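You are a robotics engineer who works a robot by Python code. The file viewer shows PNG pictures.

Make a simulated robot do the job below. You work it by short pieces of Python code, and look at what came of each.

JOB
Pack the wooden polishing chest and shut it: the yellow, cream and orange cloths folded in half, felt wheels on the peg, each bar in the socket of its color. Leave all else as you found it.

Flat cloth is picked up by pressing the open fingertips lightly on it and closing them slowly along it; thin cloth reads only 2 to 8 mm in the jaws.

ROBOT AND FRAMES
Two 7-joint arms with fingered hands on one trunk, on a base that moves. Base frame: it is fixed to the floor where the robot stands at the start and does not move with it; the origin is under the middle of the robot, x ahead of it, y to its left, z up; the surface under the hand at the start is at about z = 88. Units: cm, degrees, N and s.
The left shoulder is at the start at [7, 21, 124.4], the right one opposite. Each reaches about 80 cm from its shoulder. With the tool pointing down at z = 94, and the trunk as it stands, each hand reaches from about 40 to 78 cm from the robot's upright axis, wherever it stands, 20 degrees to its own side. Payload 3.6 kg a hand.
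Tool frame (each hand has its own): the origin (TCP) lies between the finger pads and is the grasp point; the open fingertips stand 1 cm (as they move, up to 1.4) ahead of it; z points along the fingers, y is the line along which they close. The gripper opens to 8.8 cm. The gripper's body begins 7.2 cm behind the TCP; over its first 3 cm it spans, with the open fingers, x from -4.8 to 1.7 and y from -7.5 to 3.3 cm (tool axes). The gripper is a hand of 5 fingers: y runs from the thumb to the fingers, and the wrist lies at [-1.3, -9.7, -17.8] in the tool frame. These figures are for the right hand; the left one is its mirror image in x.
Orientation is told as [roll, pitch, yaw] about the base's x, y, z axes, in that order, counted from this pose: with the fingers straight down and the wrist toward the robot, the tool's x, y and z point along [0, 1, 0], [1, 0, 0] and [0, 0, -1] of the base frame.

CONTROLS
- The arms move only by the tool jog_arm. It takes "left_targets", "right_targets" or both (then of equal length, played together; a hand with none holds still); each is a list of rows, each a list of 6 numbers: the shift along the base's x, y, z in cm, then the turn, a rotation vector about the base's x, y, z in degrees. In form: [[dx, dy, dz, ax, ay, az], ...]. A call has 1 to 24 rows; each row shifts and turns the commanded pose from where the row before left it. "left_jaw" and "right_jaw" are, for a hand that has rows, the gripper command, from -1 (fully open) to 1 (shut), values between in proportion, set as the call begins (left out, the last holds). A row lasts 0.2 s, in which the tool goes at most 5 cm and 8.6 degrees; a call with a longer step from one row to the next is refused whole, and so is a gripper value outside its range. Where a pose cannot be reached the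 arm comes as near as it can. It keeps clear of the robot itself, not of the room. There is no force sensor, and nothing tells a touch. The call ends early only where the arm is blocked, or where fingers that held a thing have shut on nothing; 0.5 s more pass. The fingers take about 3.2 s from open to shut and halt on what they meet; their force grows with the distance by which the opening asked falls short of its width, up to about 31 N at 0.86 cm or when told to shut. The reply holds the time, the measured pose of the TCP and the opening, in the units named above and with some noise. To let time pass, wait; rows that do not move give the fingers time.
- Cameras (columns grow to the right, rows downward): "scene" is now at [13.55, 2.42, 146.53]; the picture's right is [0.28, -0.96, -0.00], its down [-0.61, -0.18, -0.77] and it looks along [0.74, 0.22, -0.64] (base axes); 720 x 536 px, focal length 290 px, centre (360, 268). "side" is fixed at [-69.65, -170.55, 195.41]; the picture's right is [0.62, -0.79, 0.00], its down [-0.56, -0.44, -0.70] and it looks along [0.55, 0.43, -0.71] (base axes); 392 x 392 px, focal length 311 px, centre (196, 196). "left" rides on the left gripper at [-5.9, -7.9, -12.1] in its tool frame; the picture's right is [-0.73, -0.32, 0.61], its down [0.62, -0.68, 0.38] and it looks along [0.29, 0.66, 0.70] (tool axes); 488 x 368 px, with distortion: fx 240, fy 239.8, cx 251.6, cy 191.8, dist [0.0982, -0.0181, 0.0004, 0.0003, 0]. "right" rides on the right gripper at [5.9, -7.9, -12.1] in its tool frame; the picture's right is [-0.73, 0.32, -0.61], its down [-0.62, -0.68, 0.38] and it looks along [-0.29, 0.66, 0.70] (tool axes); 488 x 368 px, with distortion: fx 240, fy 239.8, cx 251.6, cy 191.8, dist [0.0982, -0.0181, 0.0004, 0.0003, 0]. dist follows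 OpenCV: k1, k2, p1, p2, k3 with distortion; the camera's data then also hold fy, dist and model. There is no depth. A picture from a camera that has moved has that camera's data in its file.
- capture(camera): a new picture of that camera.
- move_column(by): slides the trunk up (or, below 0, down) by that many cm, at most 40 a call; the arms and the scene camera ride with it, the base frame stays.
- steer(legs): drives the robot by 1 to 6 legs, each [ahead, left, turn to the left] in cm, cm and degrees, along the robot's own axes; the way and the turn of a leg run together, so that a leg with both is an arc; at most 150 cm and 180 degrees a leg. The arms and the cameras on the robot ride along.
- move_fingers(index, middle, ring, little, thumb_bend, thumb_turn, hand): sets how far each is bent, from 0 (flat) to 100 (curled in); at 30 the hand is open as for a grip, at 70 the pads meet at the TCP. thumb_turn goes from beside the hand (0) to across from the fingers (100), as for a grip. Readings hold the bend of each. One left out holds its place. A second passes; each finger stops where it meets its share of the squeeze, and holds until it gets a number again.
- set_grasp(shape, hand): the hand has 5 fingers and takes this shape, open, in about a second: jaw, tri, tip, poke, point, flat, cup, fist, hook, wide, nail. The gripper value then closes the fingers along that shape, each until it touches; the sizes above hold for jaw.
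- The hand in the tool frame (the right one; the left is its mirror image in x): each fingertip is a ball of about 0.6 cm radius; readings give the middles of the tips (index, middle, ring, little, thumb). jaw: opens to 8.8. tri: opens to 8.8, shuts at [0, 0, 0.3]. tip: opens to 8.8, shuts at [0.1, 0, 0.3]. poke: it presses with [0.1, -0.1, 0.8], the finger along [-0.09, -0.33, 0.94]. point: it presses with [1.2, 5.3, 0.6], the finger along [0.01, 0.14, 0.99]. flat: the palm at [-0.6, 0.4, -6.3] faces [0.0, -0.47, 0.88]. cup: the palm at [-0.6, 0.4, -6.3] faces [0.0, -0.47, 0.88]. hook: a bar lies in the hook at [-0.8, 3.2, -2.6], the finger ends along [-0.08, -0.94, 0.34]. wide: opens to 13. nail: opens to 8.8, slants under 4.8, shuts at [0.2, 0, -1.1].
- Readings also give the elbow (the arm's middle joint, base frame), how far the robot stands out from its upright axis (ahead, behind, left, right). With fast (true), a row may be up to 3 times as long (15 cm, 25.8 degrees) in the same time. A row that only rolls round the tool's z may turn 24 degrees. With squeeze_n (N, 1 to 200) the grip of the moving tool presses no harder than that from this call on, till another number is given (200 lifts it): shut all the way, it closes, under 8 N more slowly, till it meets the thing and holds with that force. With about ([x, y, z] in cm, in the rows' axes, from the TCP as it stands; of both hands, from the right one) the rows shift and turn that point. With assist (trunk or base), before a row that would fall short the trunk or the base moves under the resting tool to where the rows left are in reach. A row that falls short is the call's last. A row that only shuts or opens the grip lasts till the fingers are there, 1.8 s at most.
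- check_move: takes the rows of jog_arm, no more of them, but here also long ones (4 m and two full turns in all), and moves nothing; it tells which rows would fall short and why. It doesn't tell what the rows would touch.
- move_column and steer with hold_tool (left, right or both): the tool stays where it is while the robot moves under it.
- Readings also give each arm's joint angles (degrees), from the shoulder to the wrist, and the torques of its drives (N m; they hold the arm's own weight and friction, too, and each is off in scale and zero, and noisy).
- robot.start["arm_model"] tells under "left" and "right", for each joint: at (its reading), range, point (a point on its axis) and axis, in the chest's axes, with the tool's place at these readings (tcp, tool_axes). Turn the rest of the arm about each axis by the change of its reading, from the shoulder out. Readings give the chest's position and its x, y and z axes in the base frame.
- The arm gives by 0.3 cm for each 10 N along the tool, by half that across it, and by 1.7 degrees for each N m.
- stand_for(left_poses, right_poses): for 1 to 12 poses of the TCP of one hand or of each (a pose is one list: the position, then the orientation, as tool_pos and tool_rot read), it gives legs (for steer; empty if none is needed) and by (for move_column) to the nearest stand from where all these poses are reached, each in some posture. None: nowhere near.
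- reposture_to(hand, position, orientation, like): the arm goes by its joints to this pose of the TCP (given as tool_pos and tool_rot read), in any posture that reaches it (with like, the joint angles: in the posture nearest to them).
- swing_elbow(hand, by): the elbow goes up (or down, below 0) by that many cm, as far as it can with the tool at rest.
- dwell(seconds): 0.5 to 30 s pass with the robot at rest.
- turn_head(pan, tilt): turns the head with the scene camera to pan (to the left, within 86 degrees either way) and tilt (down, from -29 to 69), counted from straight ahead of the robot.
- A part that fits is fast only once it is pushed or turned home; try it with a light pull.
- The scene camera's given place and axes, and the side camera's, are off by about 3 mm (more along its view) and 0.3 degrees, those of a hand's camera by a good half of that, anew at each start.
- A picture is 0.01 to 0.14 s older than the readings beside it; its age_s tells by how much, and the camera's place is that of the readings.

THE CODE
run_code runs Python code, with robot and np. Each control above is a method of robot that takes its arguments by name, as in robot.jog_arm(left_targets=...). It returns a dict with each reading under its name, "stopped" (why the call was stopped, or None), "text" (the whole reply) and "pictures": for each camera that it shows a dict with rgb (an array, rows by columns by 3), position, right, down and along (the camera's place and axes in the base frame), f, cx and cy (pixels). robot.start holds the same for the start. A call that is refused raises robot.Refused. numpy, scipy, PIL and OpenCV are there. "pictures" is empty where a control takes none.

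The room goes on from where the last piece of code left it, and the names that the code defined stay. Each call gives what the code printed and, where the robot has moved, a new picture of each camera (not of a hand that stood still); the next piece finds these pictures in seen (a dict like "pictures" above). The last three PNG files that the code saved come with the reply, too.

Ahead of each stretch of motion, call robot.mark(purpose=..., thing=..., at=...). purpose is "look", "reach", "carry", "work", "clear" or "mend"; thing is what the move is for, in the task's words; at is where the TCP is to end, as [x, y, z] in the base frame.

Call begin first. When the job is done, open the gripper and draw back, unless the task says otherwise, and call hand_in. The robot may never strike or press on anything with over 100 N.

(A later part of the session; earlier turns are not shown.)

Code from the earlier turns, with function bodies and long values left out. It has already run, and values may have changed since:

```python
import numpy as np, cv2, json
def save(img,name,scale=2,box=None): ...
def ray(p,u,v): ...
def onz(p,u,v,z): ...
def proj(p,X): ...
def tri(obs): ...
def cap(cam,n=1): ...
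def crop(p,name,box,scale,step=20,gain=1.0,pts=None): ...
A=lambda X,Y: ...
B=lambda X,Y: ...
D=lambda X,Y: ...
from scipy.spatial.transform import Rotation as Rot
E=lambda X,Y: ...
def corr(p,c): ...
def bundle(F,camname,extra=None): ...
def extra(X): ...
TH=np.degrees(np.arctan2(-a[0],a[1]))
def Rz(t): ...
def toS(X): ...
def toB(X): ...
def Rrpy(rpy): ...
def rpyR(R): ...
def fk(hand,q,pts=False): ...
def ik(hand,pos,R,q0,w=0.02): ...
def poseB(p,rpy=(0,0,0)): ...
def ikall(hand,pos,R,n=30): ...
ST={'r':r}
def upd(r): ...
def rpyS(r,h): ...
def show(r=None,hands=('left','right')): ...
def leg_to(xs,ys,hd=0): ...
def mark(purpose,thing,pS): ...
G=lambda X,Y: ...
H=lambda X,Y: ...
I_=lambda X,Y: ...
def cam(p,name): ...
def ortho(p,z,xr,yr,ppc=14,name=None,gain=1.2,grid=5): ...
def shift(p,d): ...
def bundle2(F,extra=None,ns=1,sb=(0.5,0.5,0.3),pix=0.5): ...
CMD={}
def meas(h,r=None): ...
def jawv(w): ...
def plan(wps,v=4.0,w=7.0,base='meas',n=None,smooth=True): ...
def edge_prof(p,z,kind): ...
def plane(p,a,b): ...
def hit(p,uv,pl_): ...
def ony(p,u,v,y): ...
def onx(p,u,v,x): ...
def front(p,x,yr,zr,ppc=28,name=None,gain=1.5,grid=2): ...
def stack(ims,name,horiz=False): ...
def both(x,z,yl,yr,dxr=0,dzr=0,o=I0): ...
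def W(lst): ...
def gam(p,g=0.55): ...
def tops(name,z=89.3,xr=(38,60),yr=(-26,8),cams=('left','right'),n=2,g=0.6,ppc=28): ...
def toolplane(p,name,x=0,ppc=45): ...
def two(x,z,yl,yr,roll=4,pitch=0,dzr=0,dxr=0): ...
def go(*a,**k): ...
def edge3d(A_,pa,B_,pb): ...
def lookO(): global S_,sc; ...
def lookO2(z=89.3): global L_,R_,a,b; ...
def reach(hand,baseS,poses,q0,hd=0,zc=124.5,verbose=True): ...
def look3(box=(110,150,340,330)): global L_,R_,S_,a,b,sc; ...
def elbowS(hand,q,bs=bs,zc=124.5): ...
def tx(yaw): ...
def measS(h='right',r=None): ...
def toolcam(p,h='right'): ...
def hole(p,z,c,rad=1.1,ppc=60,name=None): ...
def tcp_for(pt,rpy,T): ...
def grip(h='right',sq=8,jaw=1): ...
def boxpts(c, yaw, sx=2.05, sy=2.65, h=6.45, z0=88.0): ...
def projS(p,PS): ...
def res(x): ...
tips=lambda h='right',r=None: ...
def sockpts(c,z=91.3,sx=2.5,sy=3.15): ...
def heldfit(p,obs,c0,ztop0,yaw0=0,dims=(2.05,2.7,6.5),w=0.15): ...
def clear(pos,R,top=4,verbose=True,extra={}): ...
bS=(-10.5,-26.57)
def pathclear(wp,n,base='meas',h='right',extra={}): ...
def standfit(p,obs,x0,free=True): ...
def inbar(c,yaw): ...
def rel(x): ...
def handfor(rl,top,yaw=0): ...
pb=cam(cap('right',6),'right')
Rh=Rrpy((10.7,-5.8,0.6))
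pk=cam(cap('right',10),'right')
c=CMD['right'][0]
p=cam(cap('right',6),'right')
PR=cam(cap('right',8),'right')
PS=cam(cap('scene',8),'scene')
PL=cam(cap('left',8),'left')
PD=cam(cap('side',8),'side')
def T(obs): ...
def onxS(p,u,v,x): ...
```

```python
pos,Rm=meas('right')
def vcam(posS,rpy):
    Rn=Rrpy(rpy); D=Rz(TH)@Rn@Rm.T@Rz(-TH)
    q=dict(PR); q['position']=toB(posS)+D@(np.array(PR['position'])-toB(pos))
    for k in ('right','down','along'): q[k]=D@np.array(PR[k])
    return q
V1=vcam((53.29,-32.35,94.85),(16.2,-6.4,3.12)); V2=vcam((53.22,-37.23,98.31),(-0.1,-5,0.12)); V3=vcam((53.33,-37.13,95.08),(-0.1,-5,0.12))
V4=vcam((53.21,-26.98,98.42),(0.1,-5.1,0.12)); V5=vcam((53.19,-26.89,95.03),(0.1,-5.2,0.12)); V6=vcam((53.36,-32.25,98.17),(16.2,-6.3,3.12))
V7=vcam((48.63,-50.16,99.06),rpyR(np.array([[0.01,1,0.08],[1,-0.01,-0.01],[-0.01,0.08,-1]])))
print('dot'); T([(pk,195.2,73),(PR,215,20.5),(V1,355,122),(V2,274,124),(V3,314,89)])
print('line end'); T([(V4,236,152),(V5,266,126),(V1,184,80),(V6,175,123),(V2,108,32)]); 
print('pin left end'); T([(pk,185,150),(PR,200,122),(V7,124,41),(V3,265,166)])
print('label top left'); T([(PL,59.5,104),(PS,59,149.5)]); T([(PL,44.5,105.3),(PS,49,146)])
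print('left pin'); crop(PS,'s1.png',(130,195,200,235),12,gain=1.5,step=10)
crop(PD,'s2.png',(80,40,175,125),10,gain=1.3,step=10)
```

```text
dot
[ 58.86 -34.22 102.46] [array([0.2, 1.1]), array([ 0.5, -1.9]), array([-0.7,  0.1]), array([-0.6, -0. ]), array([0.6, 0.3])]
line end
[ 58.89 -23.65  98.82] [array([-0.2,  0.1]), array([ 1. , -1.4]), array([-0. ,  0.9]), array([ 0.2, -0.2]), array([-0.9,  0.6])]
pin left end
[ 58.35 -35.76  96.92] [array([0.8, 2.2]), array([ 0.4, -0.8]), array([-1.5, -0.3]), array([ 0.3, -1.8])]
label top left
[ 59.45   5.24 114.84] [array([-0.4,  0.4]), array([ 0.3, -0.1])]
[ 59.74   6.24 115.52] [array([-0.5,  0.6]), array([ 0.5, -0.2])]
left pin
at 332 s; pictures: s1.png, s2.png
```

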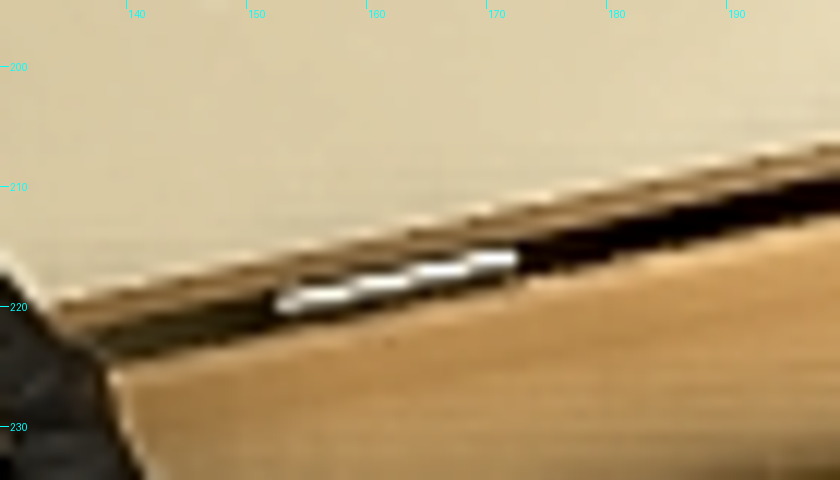

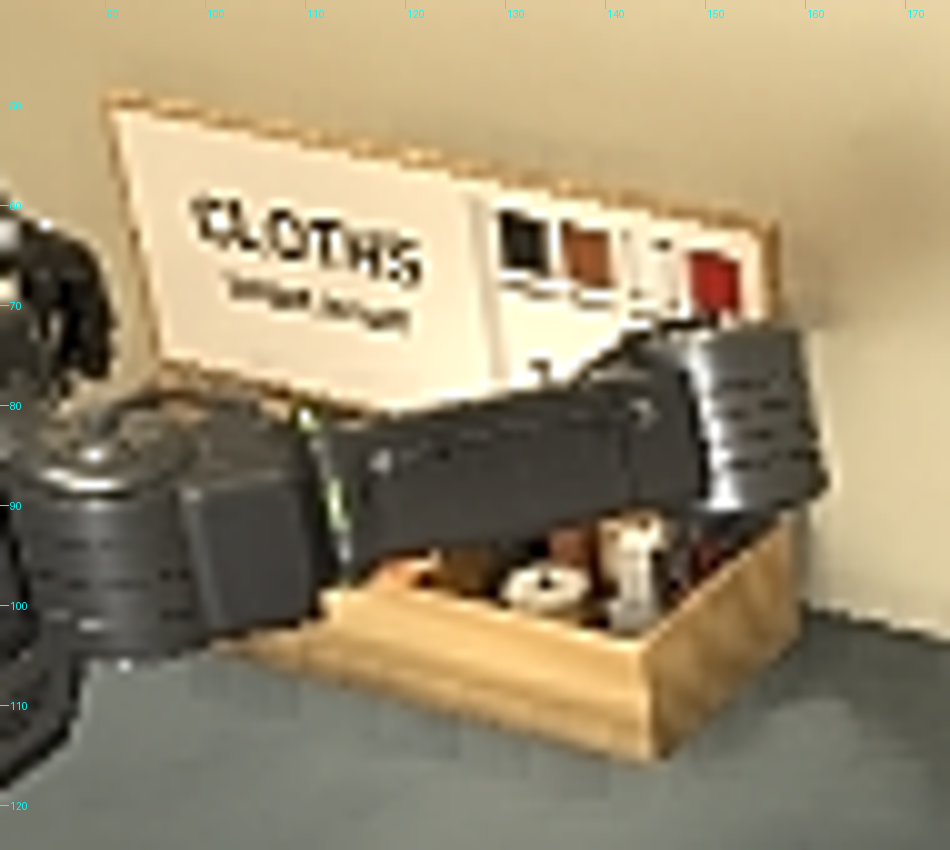

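```python
print('shelf back right corner',toS(onz(pb,198.5,215.3,88)),toS(onz(pb,135,263.5,88)))
Hh=np.array([58.5,96.7])
def lidpt(phi,rho,a):
    f=np.radians(phi); return Hh+rho*np.array([-np.sin(f),np.cos(f)])+a*np.array([np.cos(f),np.sin(f)])
def tcp_from_tip(xz,th,tip,y):
    R=Rrpy((0,-th,0)); o=R@np.array(tip); return np.array([xz[0]-o[0],y,xz[1]-o[2]])
q0=ST['r']['right_joint angles']
for yg in (-30,-36,-41):
    poses=[((54,yg,110),(0,-25,0)),(tcp_from_tip((61.2,118.5),42,(0,2.7,0.3),yg),(0,-42,0)),(tcp_from_tip((61.2,114.6),42,(0,2.7,0.3),yg),(0,-42,0))]
    for phi,th,rt in [(20,42,16.3),(45,47,17.3),(70,54,17.8),(86,58,18.0),(89,58,20.2)]:
        poses.append((tcp_from_tip(lidpt(phi,rt,-0.25),th,(0,-1.9,0.3),yg),(0,-th,0)))
    poses=[(np.round(a,1),b) for a,b in poses]
    print(yg); o=reach('right',bS,poses,q0)
    print([elbowS('right',q,bS)[3].round(0).tolist() for q,e,m in o])
print(meas('left')[0],ST['r']['left_joint angles'])
o=reach('left',bS,[((31,6,105),(0,0,0)),((31,8,106),(0,-15,0)),((31,4,108),(0,-20,0))],ST['r']['left_joint angles'])
```

```text
shelf back right corner [ 62.71 -74.42  88.  ] [ 62.58 -66.44  88.  ]
-30
   right [ 54 -30 110] (0, -25, 0) err 0.00 margin 20 [ 109.   19. -119.   96. -143.   61.  -77.]
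   right [ 59.  -30.  116.9] (0, -42, 0) err 0.01 margin 7 [ 114.   16. -125.   90. -157.   60.  -66.]
   right [ 59. -30. 113.] (0, -42, 0) err 0.01 margin 3 [ 111.   14. -128.   89. -161.   60.  -61.]
   right [ 53.9 -30.  113.4] (0, -42, 0) err 0.01 margin 5 [ 117.   14. -132.  103. -159.   68.  -55.]
   right [ 47.2 -30.  110.4] (0, -47, 0) err 0.08 margin 0 [ 125.    0. -147.  117. -159.   81.  -30.]
   right [ 42.6 -30.  104.3] (0, -54, 0) err 7.02 margin 0 [ 119.    1. -147.  117. -164.   81.  -30.]
   right [ 41.3 -30.   99.5] (0, -58, 0) err 10.63 margin 0 [ 112.   -1. -147.  111. -164.   81.  -31.]
   right [ 39.1 -30.   98.6] (0, -58, 0) err 11.95 margin 0 [ 113.   -1. -147.  113. -164.   81.  -31.]
[[25.0, -55.0, 133.0], [25.0, -54.0, 135.0], [26.0, -53.0, 134.0], [24.0, -53.0, 137.0], [23.0, -46.0, 140.0], [24.0, -47.0, 137.0], [26.0, -46.0, 134.0], [26.0, -46.0, 134.0]]
-36
   right [ 54 -36 110] (0, -25, 0) err 0.00 margin 17 [ 106.   31. -116.  101. -147.   60.  -83.]
   right [ 59.  -36.  116.9] (0, -42, 0) err 0.01 margin 2 [ 111.   27. -121.   95. -162.   58.  -71.]
   right [ 59. -36. 113.] (0, -42, 0) err 0.04 margin 0 [ 117.   18. -139.   95. -164.   55.  -52.]
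   right [ 53.9 -36.  113.4] (0, -42, 0) err 0.03 margin 0 [ 122.   20. -140.  108. -164.   63.  -49.]
   right [ 47.2 -36.  110.4] (0, -47, 0) err 1.66 margin 0 [ 125.   12. -147.  122. -164.   81.  -35.]
   right [ 42.6 -36.  104.3] (0, -54, 0) err 8.04 margin 0 [ 121.   10. -147.  122. -164.   81.  -34.]
   right [ 41.3 -36.   99.5] (0, -58, 0) err 11.88 margin 0 [ 114.    7. -147.  116. -164.   81.  -34.]
   right [ 39.1 -36.   98.6] (0, -58, 0) err 13.10 margin 0 [ 115.    8. -147.  119. -164.   81.  -34.]
[[23.0, -61.0, 131.0], [24.0, -59.0, 134.0], [24.0, -55.0, 136.0], [23.0, -57.0, 138.0], [23.0, -52.0, 140.0], [24.0, -51.0, 138.0], [25.0, -50.0, 135.0], [25.0, -50.0, 135.0]]
-41
   right [ 54 -41 110] (0, -25, 0) err 0.00 margin 15 [ 102.   41. -110.  103. -149.   58.  -91.]
   right [ 59.  -41.  116.9] (0, -42, 0) err 0.12 margin 0 [ 119.   30. -133.   98. -164.   51.  -63.]
   right [ 59. -41. 113.] (0, -42, 0) err 1.30 margin 0 [ 123.   20. -147.   96. -164.   50.  -47.]
   right [ 53.9 -41.  113.4] (0, -42, 0) err 1.46 margin 0 [ 128.   23. -147.  110. -164.   58.  -47.]
   right [ 47.2 -41.  110.4] (0, -47, 0) err 4.01 margin 0 [ 127.   20. -147.  124. -164.   79.  -41.]
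   right [ 42.6 -41.  104.3] (0, -54, 0) err 9.40 margin 0 [ 122.   18. -147.  125. -164.   81.  -39.]
   right [ 41.3 -41.   99.5] (0, -58, 0) err 13.19 margin 0 [ 116.   14. -147.  119. -164.   81.  -38.]
   right [ 39.1 -41.   98.6] (0, -58, 0) err 14.32 margin 0 [ 116.   15. -147.  122. -164.   81.  -38.]
[[21.0, -65.0, 129.0], [22.0, -61.0, 136.0], [23.0, -56.0, 138.0], [21.0, -58.0, 140.0], [21.0, -57.0, 140.0], [23.0, -55.0, 138.0], [25.0, -54.0, 136.0], [24.0, -54.0, 136.0]]
[ 42.02  -2.89 105.01] [115.5, 59.8, -123.9, 118.7, 59.8, -56.0, 70.0]
   left (31, 6, 105) (0, 0, 0) err 0.01 margin 8 [ 79.  92. -83. 136.  59. -61.  52.]
   left (31, 8, 106) (0, -15, 0) err 0.01 margin 3 [ 67. 103. -79. 141.  39. -44.  63.]
   left (31, 4, 108) (0, -20, 0) err 1.54 margin 0 [ 37. 101. -49. 144.  30. -46.  76.]
at 332 s; pictures: none, as the robot has not moved
```

```python
def arcposes(yg,ths=(42,42,47,54,58,58),yaw=0,roll=0):
    poses=[(tcp_from_tip((61.2,118.5),ths[0],(0,2.7,0.3),yg),(0,-ths[0],0)),(tcp_from_tip((61.2,114.6),ths[0],(0,2.7,0.3),yg),(0,-ths[0],0))]
    for (phi,rt),th in zip([(20,16.3),(45,17.3),(70,17.8),(86,18.0),(89,20.2)],ths[1:]):
        poses.append((tcp_from_tip(lidpt(phi,rt,-0.25),th,(0,-1.9,0.3),yg),(0,-th,0)))
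    return [(np.round(a,1),b) for a,b in poses]
def chk(h,poses):
    p0,Ra=meas(h); rows=[]
    for p_,o_ in poses:
        Rb=o_ if np.shape(o_)==(3,3) else Rrpy(o_)
        rows.append([float(v) for v in np.concatenate([toB(np.array(p_)-p0),toB(np.degrees(Rot.from_matrix(Rb@Ra.T).as_rotvec()))])]); p0,Ra=np.array(p_,float),Rb
    r=robot.check_move(**{h+'_targets':rows}); print(r['text'].split('fingertips')[0]); return r
ql=ST['r']['left_joint angles']
for yg in (-3,-12,-20):
    poses=[((50,(yg-3)/2,114),(0,-25,0))]+arcposes(yg)
    print(yg); o=reach('left',bS,poses,ql); print([elbowS('left',q,bS)[3].round(0).tolist() for q,e,m in o]); chk('left',poses)
chk('right',[((53,-42,100),(10,-6,0)),((53,-36,110),(0,-25,0))]+arcposes(-30));
```

```text
-3
   left (50, -3.0, 114) (0, -25, 0) err 0.00 margin 24 [ 98.  61. -98. 114.  36. -57.  72.]
   left [ 59.   -3.  116.9] (0, -42, 0) err 0.00 margin 34 [ 82.  52. -82.  98.  14. -47.  75.]
   left [ 59.  -3. 113.] (0, -42, 0) err 0.00 margin 35 [ 73.  51. -75.  97.   8. -46.  75.]
   left [ 53.9  -3.  113.4] (0, -42, 0) err 0.00 margin 28 [ 70.  58. -73. 111.   7. -53.  77.]
   left [ 47.2  -3.  110.4] (0, -47, 0) err 0.00 margin 19 [ 41.  62. -52. 125. -10. -56.  78.]
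   left [ 42.6  -3.  104.3] (0, -54, 0) err 0.00 margin 16 [  5.  52. -29. 128. -36. -47.  81.]
   left [41.3 -3.  99.5] (0, -58, 0) err 0.00 margin 23 [ -6.  43. -23. 121. -58. -37.  90.]
   left [39.1 -3.  98.6] (0, -58, 0) err 0.00 margin 21 [-12.  41. -20. 123. -62. -35.  92.]
[[14.0, 20.0, 127.0], [17.0, 17.0, 122.0], [17.0, 17.0, 119.0], [14.0, 19.0, 119.0], [9.0, 20.0, 113.0], [1.0, 18.0, 105.0], [-3.0, 14.0, 101.0], [-6.0, 14.0, 101.0]]
every row is in reach
left 
-12
   left (50, -7.5, 114) (0, -25, 0) err 0.00 margin 20 [ 103.   53. -104.  115.   35.  -61.   81.]
   left [ 59.  -12.  116.9] (0, -42, 0) err 0.00 margin 23 [ 89.  41. -91.  98.  12. -58.  84.]
   left [ 59. -12. 113.] (0, -42, 0) err 0.00 margin 24 [ 78.  40. -83.  97.   5. -57.  82.]
   left [ 53.9 -12.  113.4] (0, -42, 0) err 0.00 margin 16 [ 81.  46. -88. 110.   5. -65.  86.]
   left [ 47.2 -12.  110.4] (0, -47, 0) err 0.00 margin 19 [ 18.  16. -20. 125. -14. -60.  30.]
   left [ 42.6 -12.  104.3] (0, -54, 0) err 0.00 margin 17 [  0.  18. -22. 127. -34. -42.  44.]
   left [ 41.3 -12.   99.5] (0, -58, 0) err 0.00 margin 23 [ -6.  19. -24. 121. -57. -33.  67.]
   left [ 39.1 -12.   98.6] (0, -58, 0) err 0.00 margin 21 [ -9.  23. -27. 123. -63. -35.  74.]
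[[17.0, 17.0, 129.0], [22.0, 12.0, 124.0], [21.0, 12.0, 120.0], [20.0, 14.0, 121.0], [8.0, 2.0, 97.0], [-1.0, 3.0, 95.0], [-4.0, 4.0, 95.0], [-5.0, 5.0, 96.0]]
every row is in reach
left 
-20
   left (50, -11.5, 114) (0, -25, 0) err 0.00 margin 18 [ 108.   46. -109.  114.   35.  -63.   88.]
   left [ 59.  -20.  116.9] (0, -42, 0) err 0.00 margin 17 [  97.   28. -101.   93.   14.  -64.   94.]
   left [ 59. -20. 113.] (0, -42, 0) err 0.00 margin 17 [ 86.  28. -94.  92.   6. -64.  91.]
   left [ 53.9 -20.  113.4] (0, -42, 0) err 0.01 margin 9 [  99.   30. -110.  106.   11.  -72.  104.]
   left [ 47.2 -20.  110.4] (0, -47, 0) err 0.00 margin 19 [ 20.   3. -29. 120. -28. -62.  30.]
   left [ 42.6 -20.  104.3] (0, -54, 0) err 0.00 margin 22 [  6.  10. -35. 122. -47. -49.  49.]
   left [ 41.3 -20.   99.5] (0, -58, 0) err 0.00 margin 28 [  2.  14. -38. 116. -65. -44.  69.]
   left [ 39.1 -20.   98.6] (0, -58, 0) err 0.00 margin 26 [ -2.  15. -39. 118. -69. -44.  72.]
[[19.0, 15.0, 131.0], [25.0, 6.0, 127.0], [25.0, 6.0, 123.0], [24.0, 7.0, 128.0], [10.0, -5.0, 97.0], [2.0, -2.0, 94.0], [-0.0, 0.0, 94.0], [-2.0, 1.0, 94.0]]
every row is in reach
left 
right hand would fall short: row 7, 8, 9 (row 7: joint 3, 6 at its end (1 is at the shoulder); short by 7.8 cm and 8.0 degrees; another posture of the arm reaches the last pose; with assist the robot looks for a place from which the rows are in reach)
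right
at 332 s; pictures: scene, side
```

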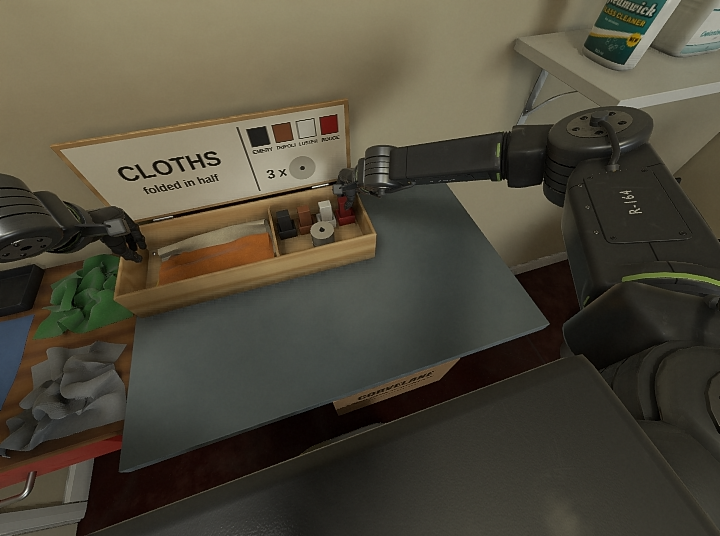

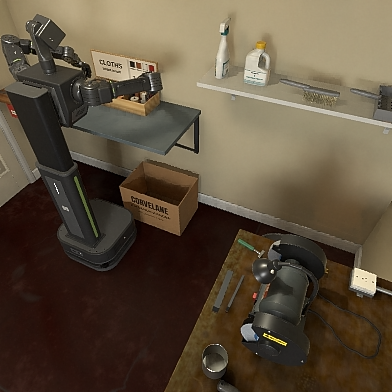

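```python
wp={'right':[((52.9,-42.5,98.3),(10,-6,0)),((49.5,-46,103),(6,-4,0)),((35,-55,105),(0,0,0))]}
nn=[2,3,6]
r=go(wp,n=nn,check=True); assert 'every row is in reach' in r['text']
mark('clear','red bar',(35,-55,105))
m=meas('right')[0]
r=go({'right':[(m+[-0.22,0,0.05],Rh)]},jaw=jawv(3.0),n=[3],base='meas'); print(r['right_fingertips'])
assert r['right_gripper_width']>2.6
r=go({'right':wp['right'][:1]},n=[2])
r=go({'right':wp['right'][1:]},n=[3,6],jaw=-1)
PS=cam(cap('scene',8),'scene')
crop(PS,'s1.png',(255,185,385,265),8,gain=1.8,step=10)
```

```text
rows 11 every row is in reach
right fingertips at the last pose, as now bent (base frame): [[47.7, -44.7, 104.6], [48.0, -46.2, 104.6], [46.6, -47.9, 110.4], [46.8, -48.9, 110.8], [44.9, -46.1, 104.6]]
t 333.1 stopped None base S [-10.5  -26.57] 0.02 chest z 124.54
  right S [ 53.   -42.29  94.97] [10.8  -5.8   0.52] w 2.81 q [87.9, 40.5, -111.3, 89.8, -134.8, 37.9, -99.5]
     bend [56.0, 57.0, 99.0, 99.0, 57.0, 100.0] tq [12.87, 1.05, 6.16, -0.06, -0.2, -0.21, -0.02]
[[0.7, 2.14, 0.44], [-0.7, 2.07, 0.27], [-2.1, -0.57, -5.03], [-3.13, -0.6, -5.62], [0.01, -2.27, 0.31]]
t 334.1 stopped None base S [-10.5  -26.57] 0.02 chest z 124.54
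  right S [ 52.9  -42.42  98.27] [10.2  -6.1   0.12] w 2.92 q [91.9, 41.8, -110.8, 92.9, -131.3, 41.4, -101.4]
     bend [56.0, 56.0, 95.0, 96.0, 57.0, 100.0] tq [13.14, 0.22, 6.31, -0.28, -0.22, -0.2, -0.05]
t 336.5 stopped None base S [-10.5  -26.57] 0.02 chest z 124.51
  right S [ 34.99 -55.11 105.05] [ 0.1  -0.1   0.02] w 8.15 q [110.7, 79.2, -115.7, 132.3, -123.4, 62.7, -117.7]
     bend [32.0, 30.0, 95.0, 96.0, 35.0, 98.0] tq [6.14, -3.23, 5.35, 0.19, -0.35, -0.15, 0.03]
at 341 s; pictures: scene, right, side, s1.png
```

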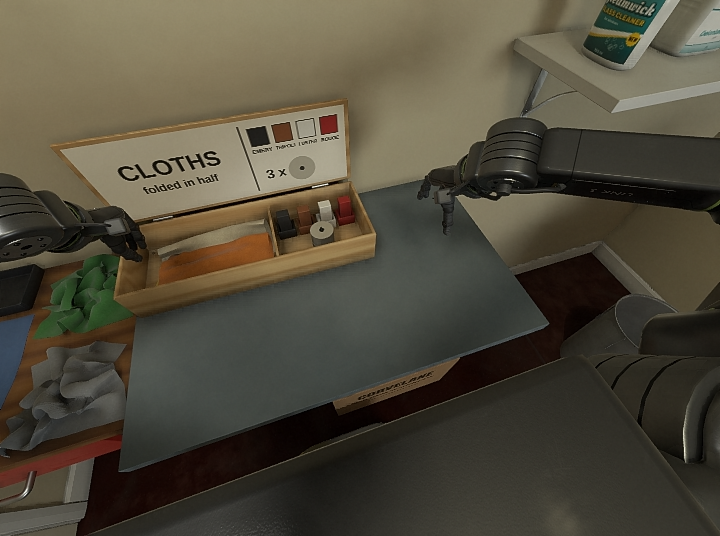

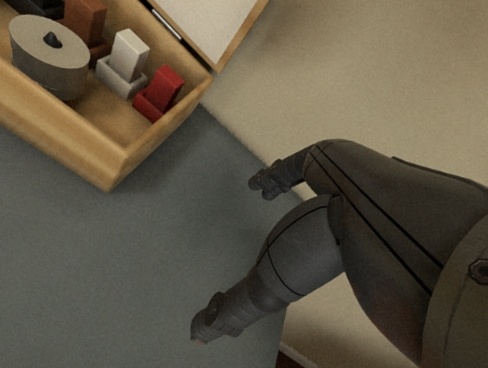

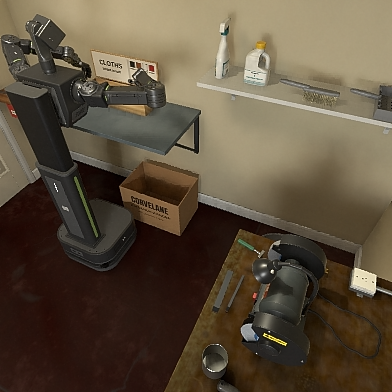

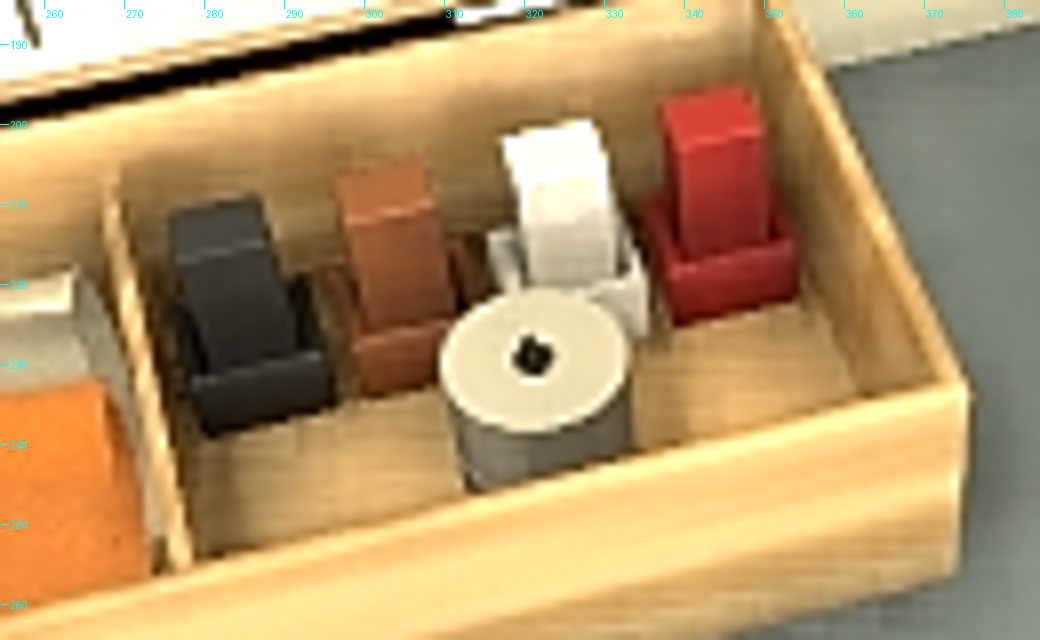

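```python
PR2=cam(cap('right',8),'right')
crop(PR2,'r1.png',(0,0,280,210),3.8,gain=1.6,step=20)
crop(PS,'s1.png',(105,180,390,325),3.8,gain=1.6,step=20)
T([(PR2,50,33),(PS,321,228)]);
```

```text
[ 45.39 -34.71  96.53] [array([-0.1,  0.2]), array([-0. , -0.1])]
at 346 s; pictures: r1.png, s1.png
```

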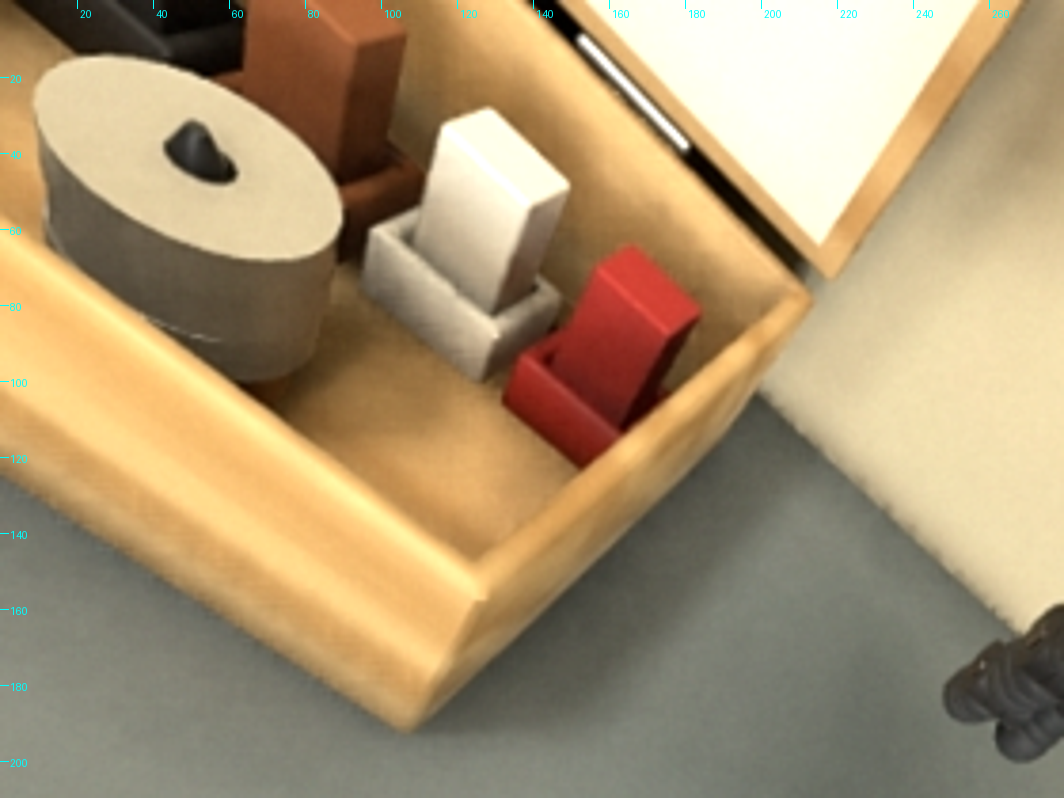

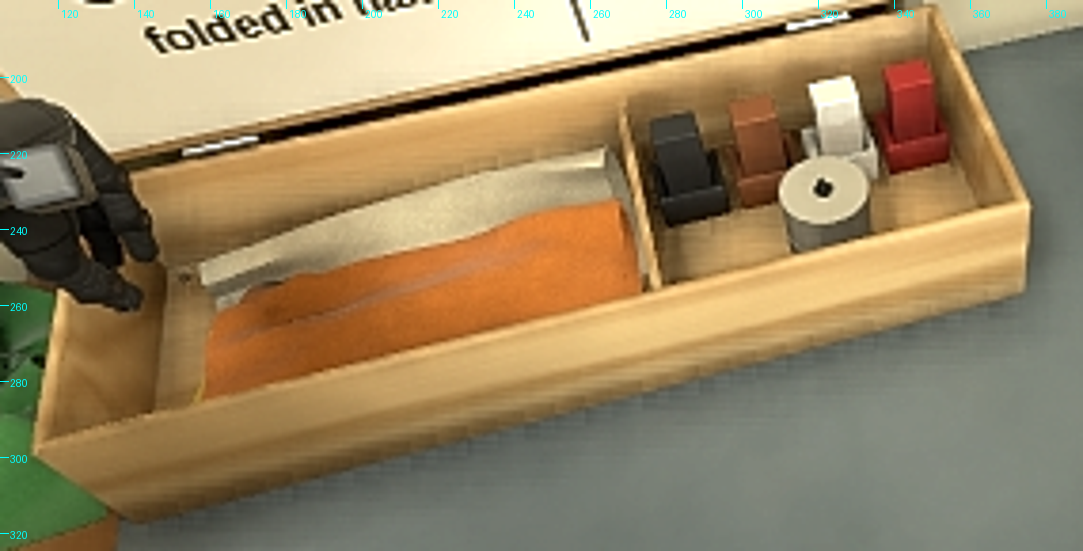

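```python
YG=-6.0
hov=tcp_from_tip((61.0,118.2),42,(0,2.75,0.3),YG); print(hov)
wp={'left':[((46.5,-4,111.5),(0,-17,0)),((53.5,-5.3,116.3),(0,-34,0)),(hov,(0,-42,0))]}
nn=[3,3,3]
r=go(wp,n=nn,check=True); assert 'every row is in reach' in r['text']
mark('reach','lid of the chest',tcp_from_tip((61.2,114.7),42,(0,2.75,0.3),YG))
r=upd(robot.set_grasp(shape='tri',hand='left')); show(r,['left'])
r=go(wp,n=nn,jaw=jawv(4.2)); print(tips('left'),toS(r['left_elbow']))
PL2=cam(cap('left',8),'left'); PS=cam(cap('scene',8),'scene'); PD=cam(cap('side',8),'side')
crop(PL2,'l1.png',(0,0,488,368),2.2,gain=1.4,step=20)
```

```text
[ 58.76  -6.   116.58]
rows 9 every row is in reach
left fingertips at the last pose, as now bent (base frame): [[59.9, 7.2, 117.1], [59.5, 8.6, 117.2], [59.1, 9.9, 117.4], [58.2, 11.1, 118.3], [57.8, 7.3, 115.4]]
t 349.2 stopped None base S [-10.5  -26.57] 0.02 chest z 124.51
  left S [ 42.01  -2.94 105.02] [-0.1   0.1  -0.08] w 8.19 q [115.5, 59.7, -123.9, 118.4, 59.9, -55.9, 69.9]
     bend [32.0, 32.0, 92.0, 93.0, 34.0, 97.0] tq [7.06, -2.52, 4.49, -0.59, -0.39, 0.08, -0.01]
t 352.0 stopped None base S [-10.5  -26.57] 0.02 chest z 124.51
  left S [ 58.77  -6.   116.59] [ -0.2  -42.1   -0.08] w 4.17 q [105.0, 48.2, -112.2, 100.8, 11.4, -48.5, 97.2]
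     bend [50.0, 51.0, 95.0, 96.0, 50.0, 100.0] tq [8.8, -0.9, 5.23, -0.53, -0.61, -0.15, 0.02]
[[ 61.04  -6.71 118.07]
 [ 60.97  -5.25 118.24]
 [ 55.18  -3.88 119.66]
 [ 54.76  -2.89 119.99]
 [ 56.87  -6.   114.68]] [ 18.64  15.28 129.3 ]
at 364 s; pictures: scene, left, side, l1.png
```

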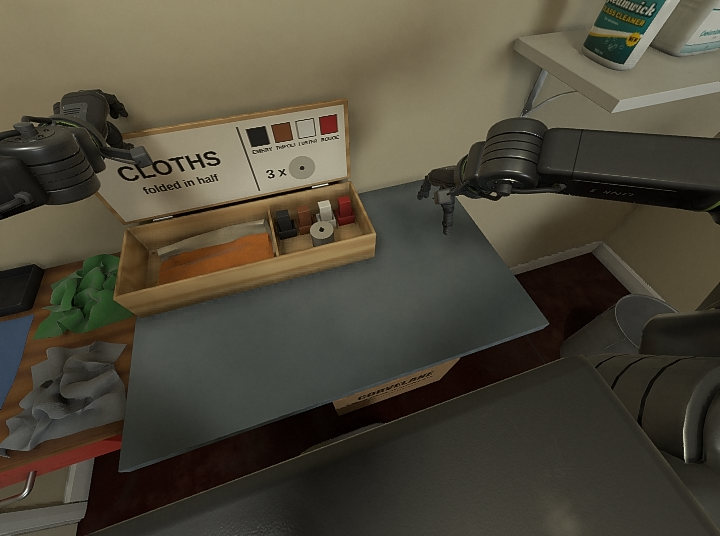

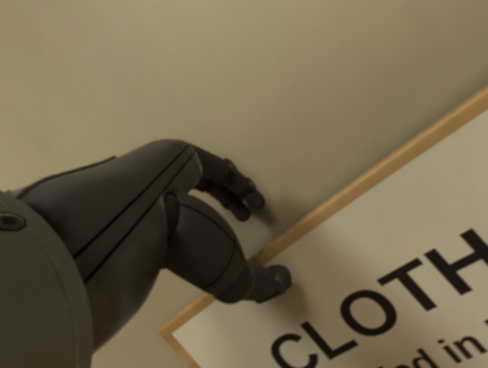

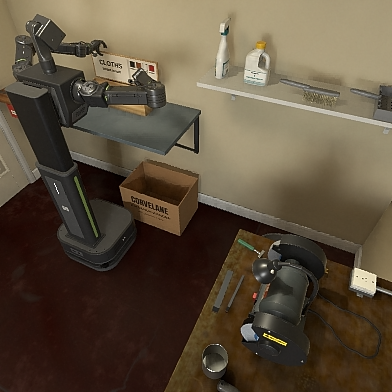

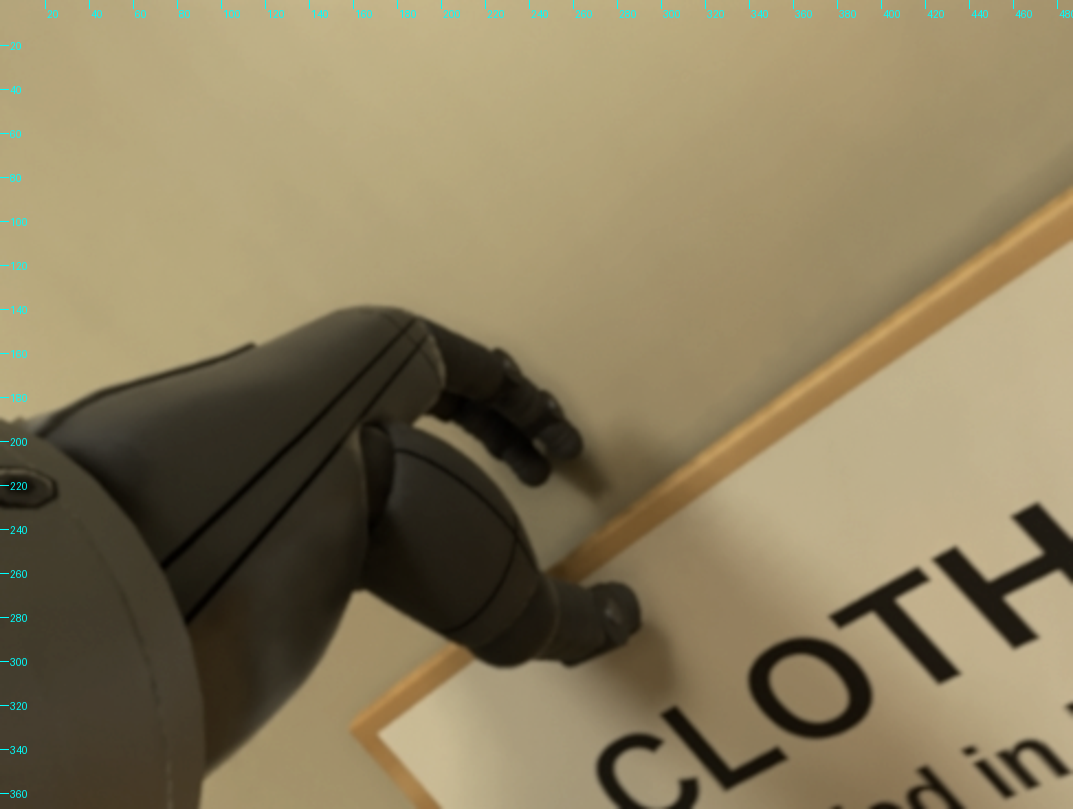

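```python
crop(PL2,'l1.png',(150,300,220,360),14,gain=1.6,step=10)
crop(PL2,'l2.png',(400,70,488,150),11,gain=1.6,step=10)
A=T([(PL2,171,333),(PL,59.5,104)]); B=T([(PL2,158.3,332),(PL,44.5,105.3)])
T([(PL2,171,333),(PL,59.5,104),(PS,59,149.5)])
# letter L bottom corner and top
T([(PL2,330,358.3),(PL,195.5,101)]);
```

```text
[ 59.5    5.21 114.85] [array([0.1, 0.1]), array([-0.2, -0.1])]
[ 59.49   6.01 115.53] [array([-0.,  0.]), array([-0., -0.])]
[ 59.5    5.24 114.83] [array([-0. ,  0.4]), array([-0.2,  0.2]), array([ 0.2, -0.2])]
[ 60.42  -2.82 106.02] [array([-2.2, -0.2]), array([ 1.4, -0.3])]
at 364 s; pictures: l1.png, l2.png
```

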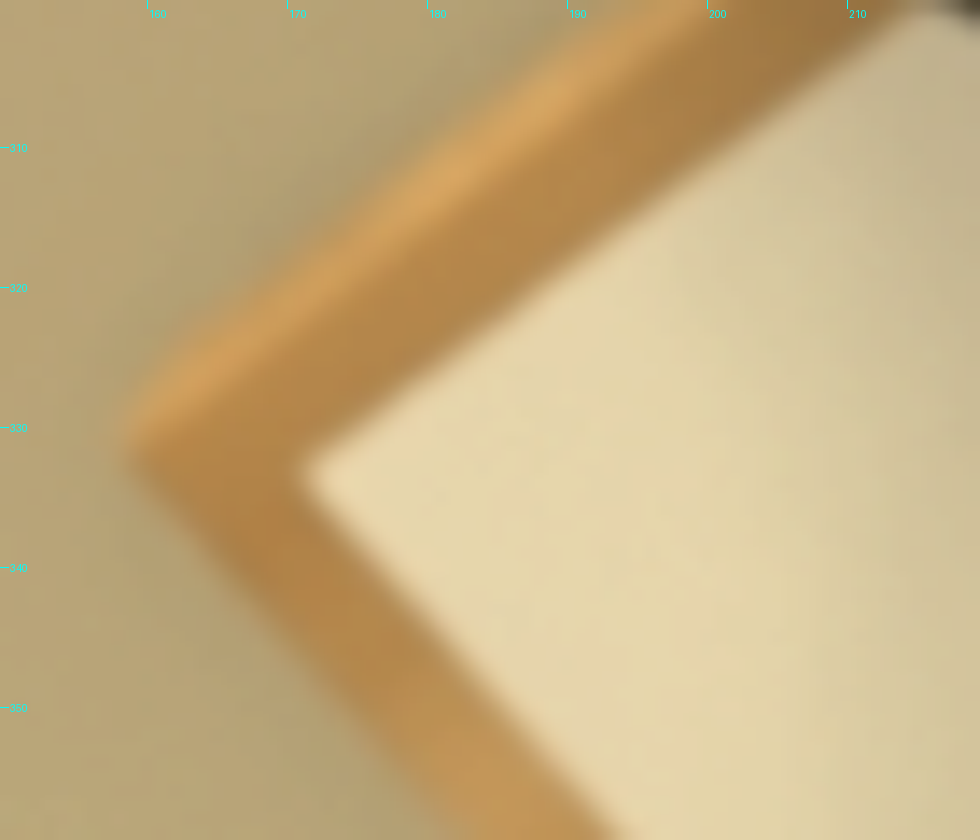

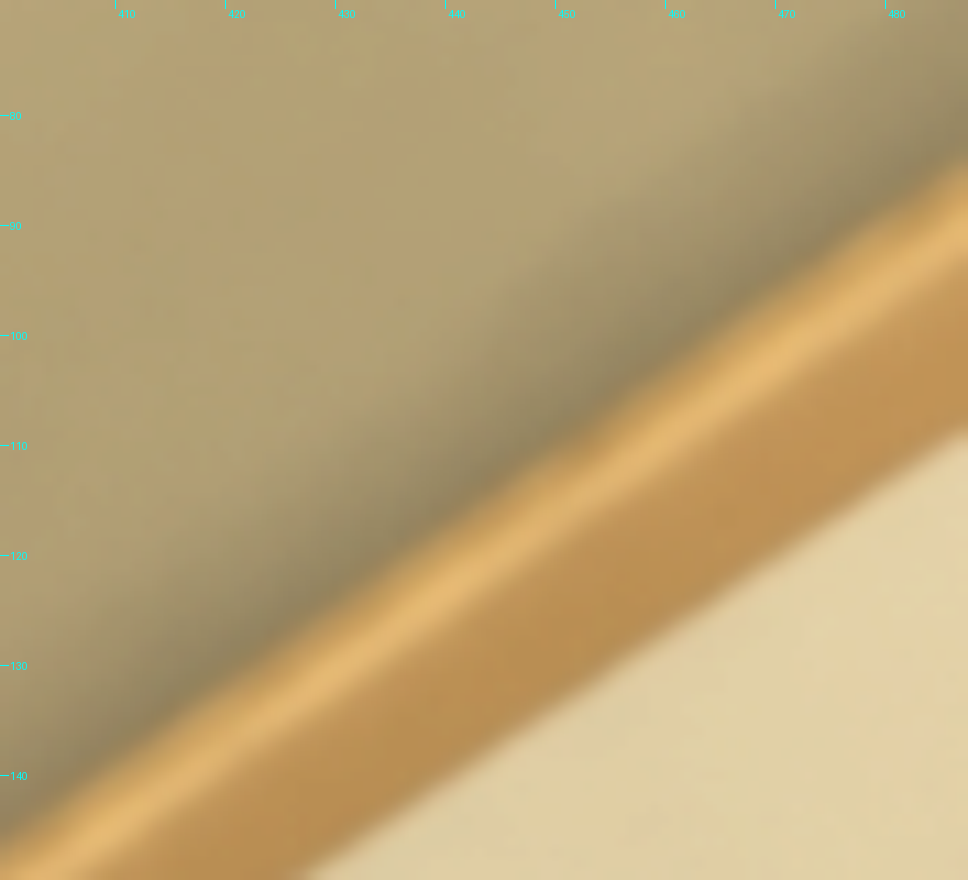

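```python
for nm,uv,z in [('label edge',(427.5,149.5),114.85),('label edge',(487,108.7),114.85),('label edge',(213,301),114.85),('label edge',(300,237),114.85),
                ('bright',(430,130.5),115.56),('back',(430,124),115.62),('back',(487,84),115.62),('back',(190,303.5),115.62)]:
    print(nm,toS(onz(PL2,*uv,z)))
# scene: label top edge and back edge on the right part
for nm,uv,z in [('label',(343.3,103.7),114.85),('label',(235,121.5),114.85),('back',(345,97.5),115.62),('back',(235,114.6),115.62)]:
    print('scene',nm,toS(onz(PS,*uv,z)))
crop(PL2,'l1.png',(215,150,335,310),6,gain=2.0,step=10,pts=projS(PL2,list(tips('left')[[0,1,4]])+[(59.5,-6.7,115.6),(60.5,-6.7,115.6)]))
crop(PD,'s2.png',(75,25,135,75),16,gain=1.4,step=10,pts=projS(PD,list(tips('left')[[0,1,4]])+[(59.5,6,115.6),(60.5,6,115.6)]))
```

```text
label edge [ 59.34 -15.99 114.85]
label edge [ 59.37 -18.79 114.85]
label edge [ 59.54   0.54 114.85]
label edge [ 59.53  -7.68 114.85]
bright [ 59.44 -16.62 115.56]
back [ 60.15 -17.04 115.62]
back [ 60.03 -19.68 115.62]
back [ 59.98   2.56 115.62]
scene label [ 59.54 -44.74 114.85]
scene label [ 59.36 -23.7  114.85]
scene back [ 60.26 -45.33 115.62]
scene back [ 60.28 -24.04 115.62]
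at 364 s; pictures: l1.png, s2.png
```

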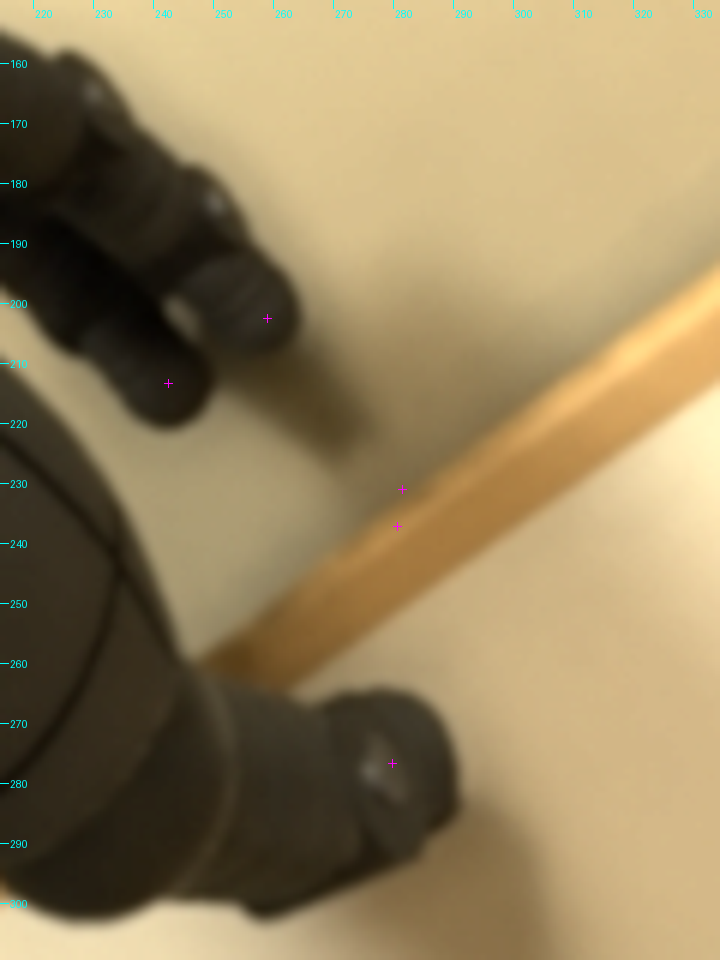

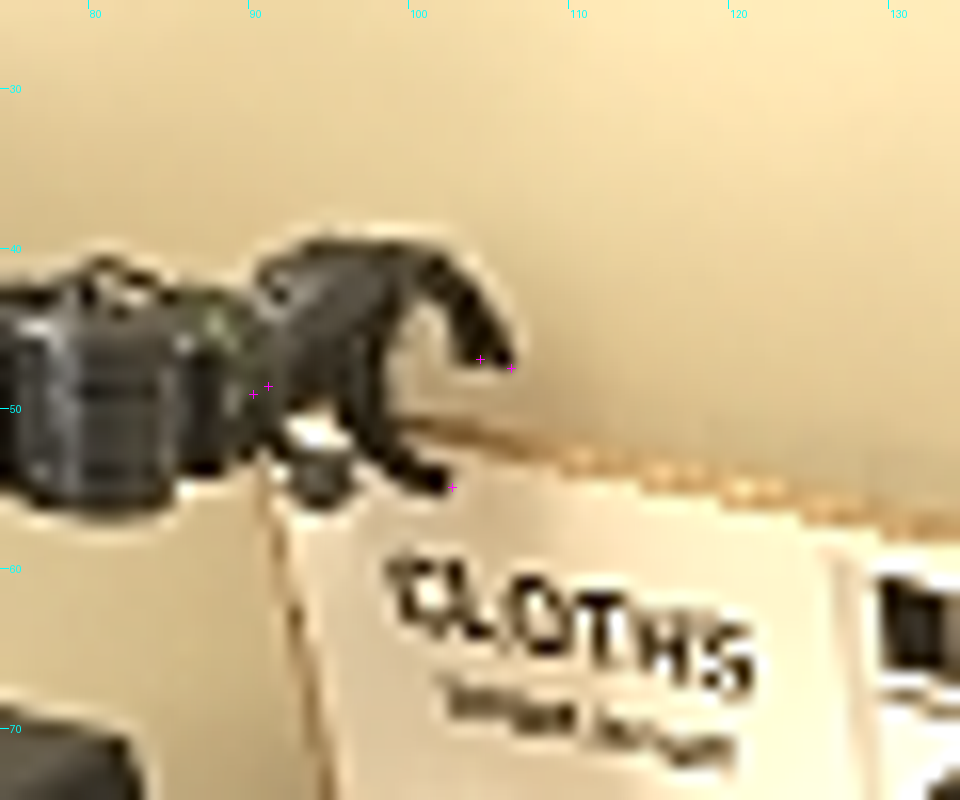

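```python
r=go({'left':[((59.05,YG,115.0),(0,-42,0)),((59.05,YG,113.35),(0,-42,0))]},n=[2,2]); print(tips('left'),toS(r['left_elbow']))
p=cam(cap('left',2),'left')
crop(p,'l1.png',(190,140,330,310),6,gain=2.0,step=10,pts=projS(p,list(tips('left')[[0,1,4]])+[(59.5,-6.7,115.6),(60.3,-6.7,115.6)]))
```

```text
t 367.3 stopped None base S [-10.5  -26.57] 0.02 chest z 124.51
  left S [ 59.13  -5.97 113.36] [ -0.2  -42.     0.52] w 4.17 q [99.9, 47.4, -111.2, 99.2, 6.2, -49.1, 100.3]
     bend [50.0, 51.0, 95.0, 96.0, 50.0, 100.0] tq [9.12, -1.2, 5.21, -0.72, -0.66, -0.18, 0.02]
[[ 61.42  -6.66 114.84]
 [ 61.33  -5.2  115.01]
 [ 55.53  -3.89 116.43]
 [ 55.1   -2.9  116.76]
 [ 57.23  -5.99 111.45]] [ 19.28  14.93 127.4 ]
at 369 s; pictures: scene, left, side, l1.png
```

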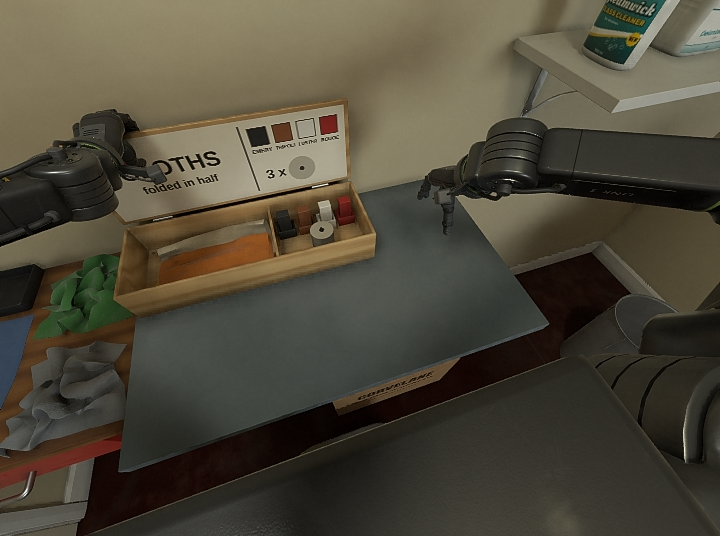

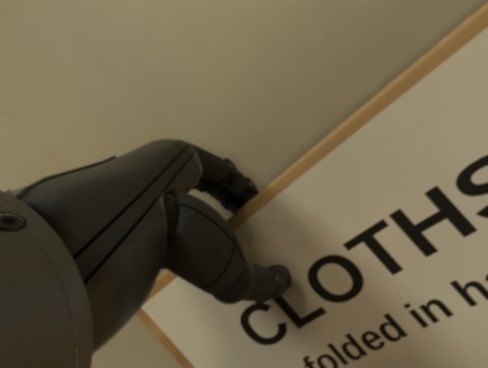

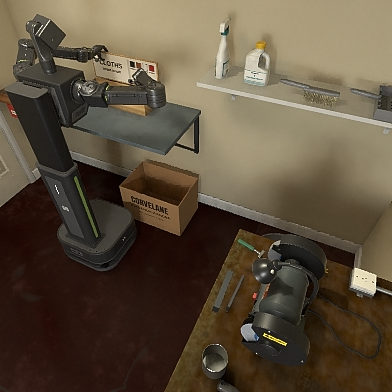

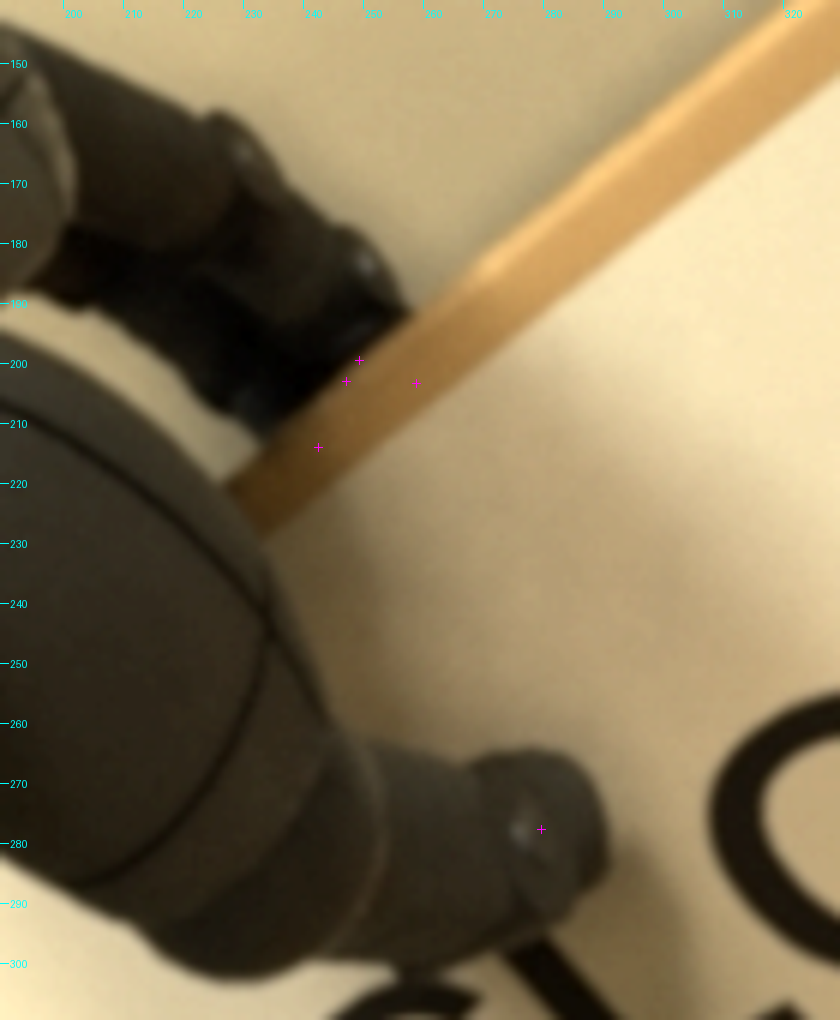

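```python
TT=(0,-1.75,0.3)
def cage(phi):
    th=np.interp(phi,[-2,40,84],[42,42,54]); rt=np.interp(phi,[-2,20,42,60,84],[15.35,16.4,17.5,17.75,17.9])
    return (tcp_from_tip(lidpt(phi,rt,-0.28),th,TT,YG),(0,-th,0))
for phi in (-1,0,5,10,25,45,65,84): print(phi,cage(phi))
wp={'left':[cage(0),cage(4),cage(10),cage(17),cage(25)]}
nn=[4,2,2,2,2]
r=go(wp,n=nn,check=True); assert 'every row is in reach' in r['text']
mark('work','lid of the chest',cage(84)[0])
r=go(wp,n=nn,jaw=jawv(2.2),squeeze_n=8); print(tips('left'),toS(r['left_elbow']))
p=cam(cap('left',2),'left')
ph_=25
crop(p,'l1.png',(190,140,330,310),6,gain=2.0,step=10,pts=projS(p,list(tips('left')[[0,1,4]])+[(lidpt(ph_,18.9,a)[0],y,lidpt(ph_,18.9,a)[1]) for a in (0.33,1.1) for y in (-7,-9)]))
```

```text
-1 (array([ 59.59,  -6.  , 113.49]), (0, np.float64(-42.0), 0))
0 (array([ 59.32,  -6.  , 113.54]), (0, np.float64(-42.0), 0))
5 (array([ 57.95,  -6.  , 113.69]), (0, np.float64(-42.0), 0))
10 (array([ 56.56,  -6.  , 113.73]), (0, np.float64(-42.0), 0))
25 (array([ 52.31,  -6.  , 113.07]), (0, np.float64(-42.0), 0))
45 (array([ 46.96,  -6.  , 110.33]), (0, np.float64(-43.36363636363637), 0))
65 (array([ 43.19,  -6.  , 105.48]), (0, np.float64(-48.81818181818182), 0))
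84 (array([41.45, -6.  , 99.88]), (0, np.float64(-54.0), 0))
rows 12 every row is in reach
left fingertips at the last pose, as now bent (base frame): [[54.6, 5.7, 114.5], [54.2, 7.2, 114.6], [48.3, 7.2, 116.1], [47.7, 8.0, 116.4], [50.4, 5.5, 111.1]]
t 373.8 stopped None base S [-10.5  -26.57] 0.02 chest z 124.61
  left S [ 52.28  -6.07 113.05] [  0.5  -42.    -0.38] w 2.15 q [100.7, 55.8, -112.0, 116.5, 3.5, -58.0, 100.0]
     bend [60.0, 60.0, 95.0, 96.0, 61.0, 100.0] tq [7.59, -0.99, 4.42, 0.74, -0.37, -0.01, -0.11]
[[ 53.8   -6.85 113.93]
 [ 53.71  -5.3  113.99]
 [ 48.73  -3.99 116.08]
 [ 48.33  -3.1  116.49]
 [ 51.16  -6.13 111.59]] [ 16.    18.05 127.2 ]
at 375 s; pictures: scene, left, side, l1.png
```

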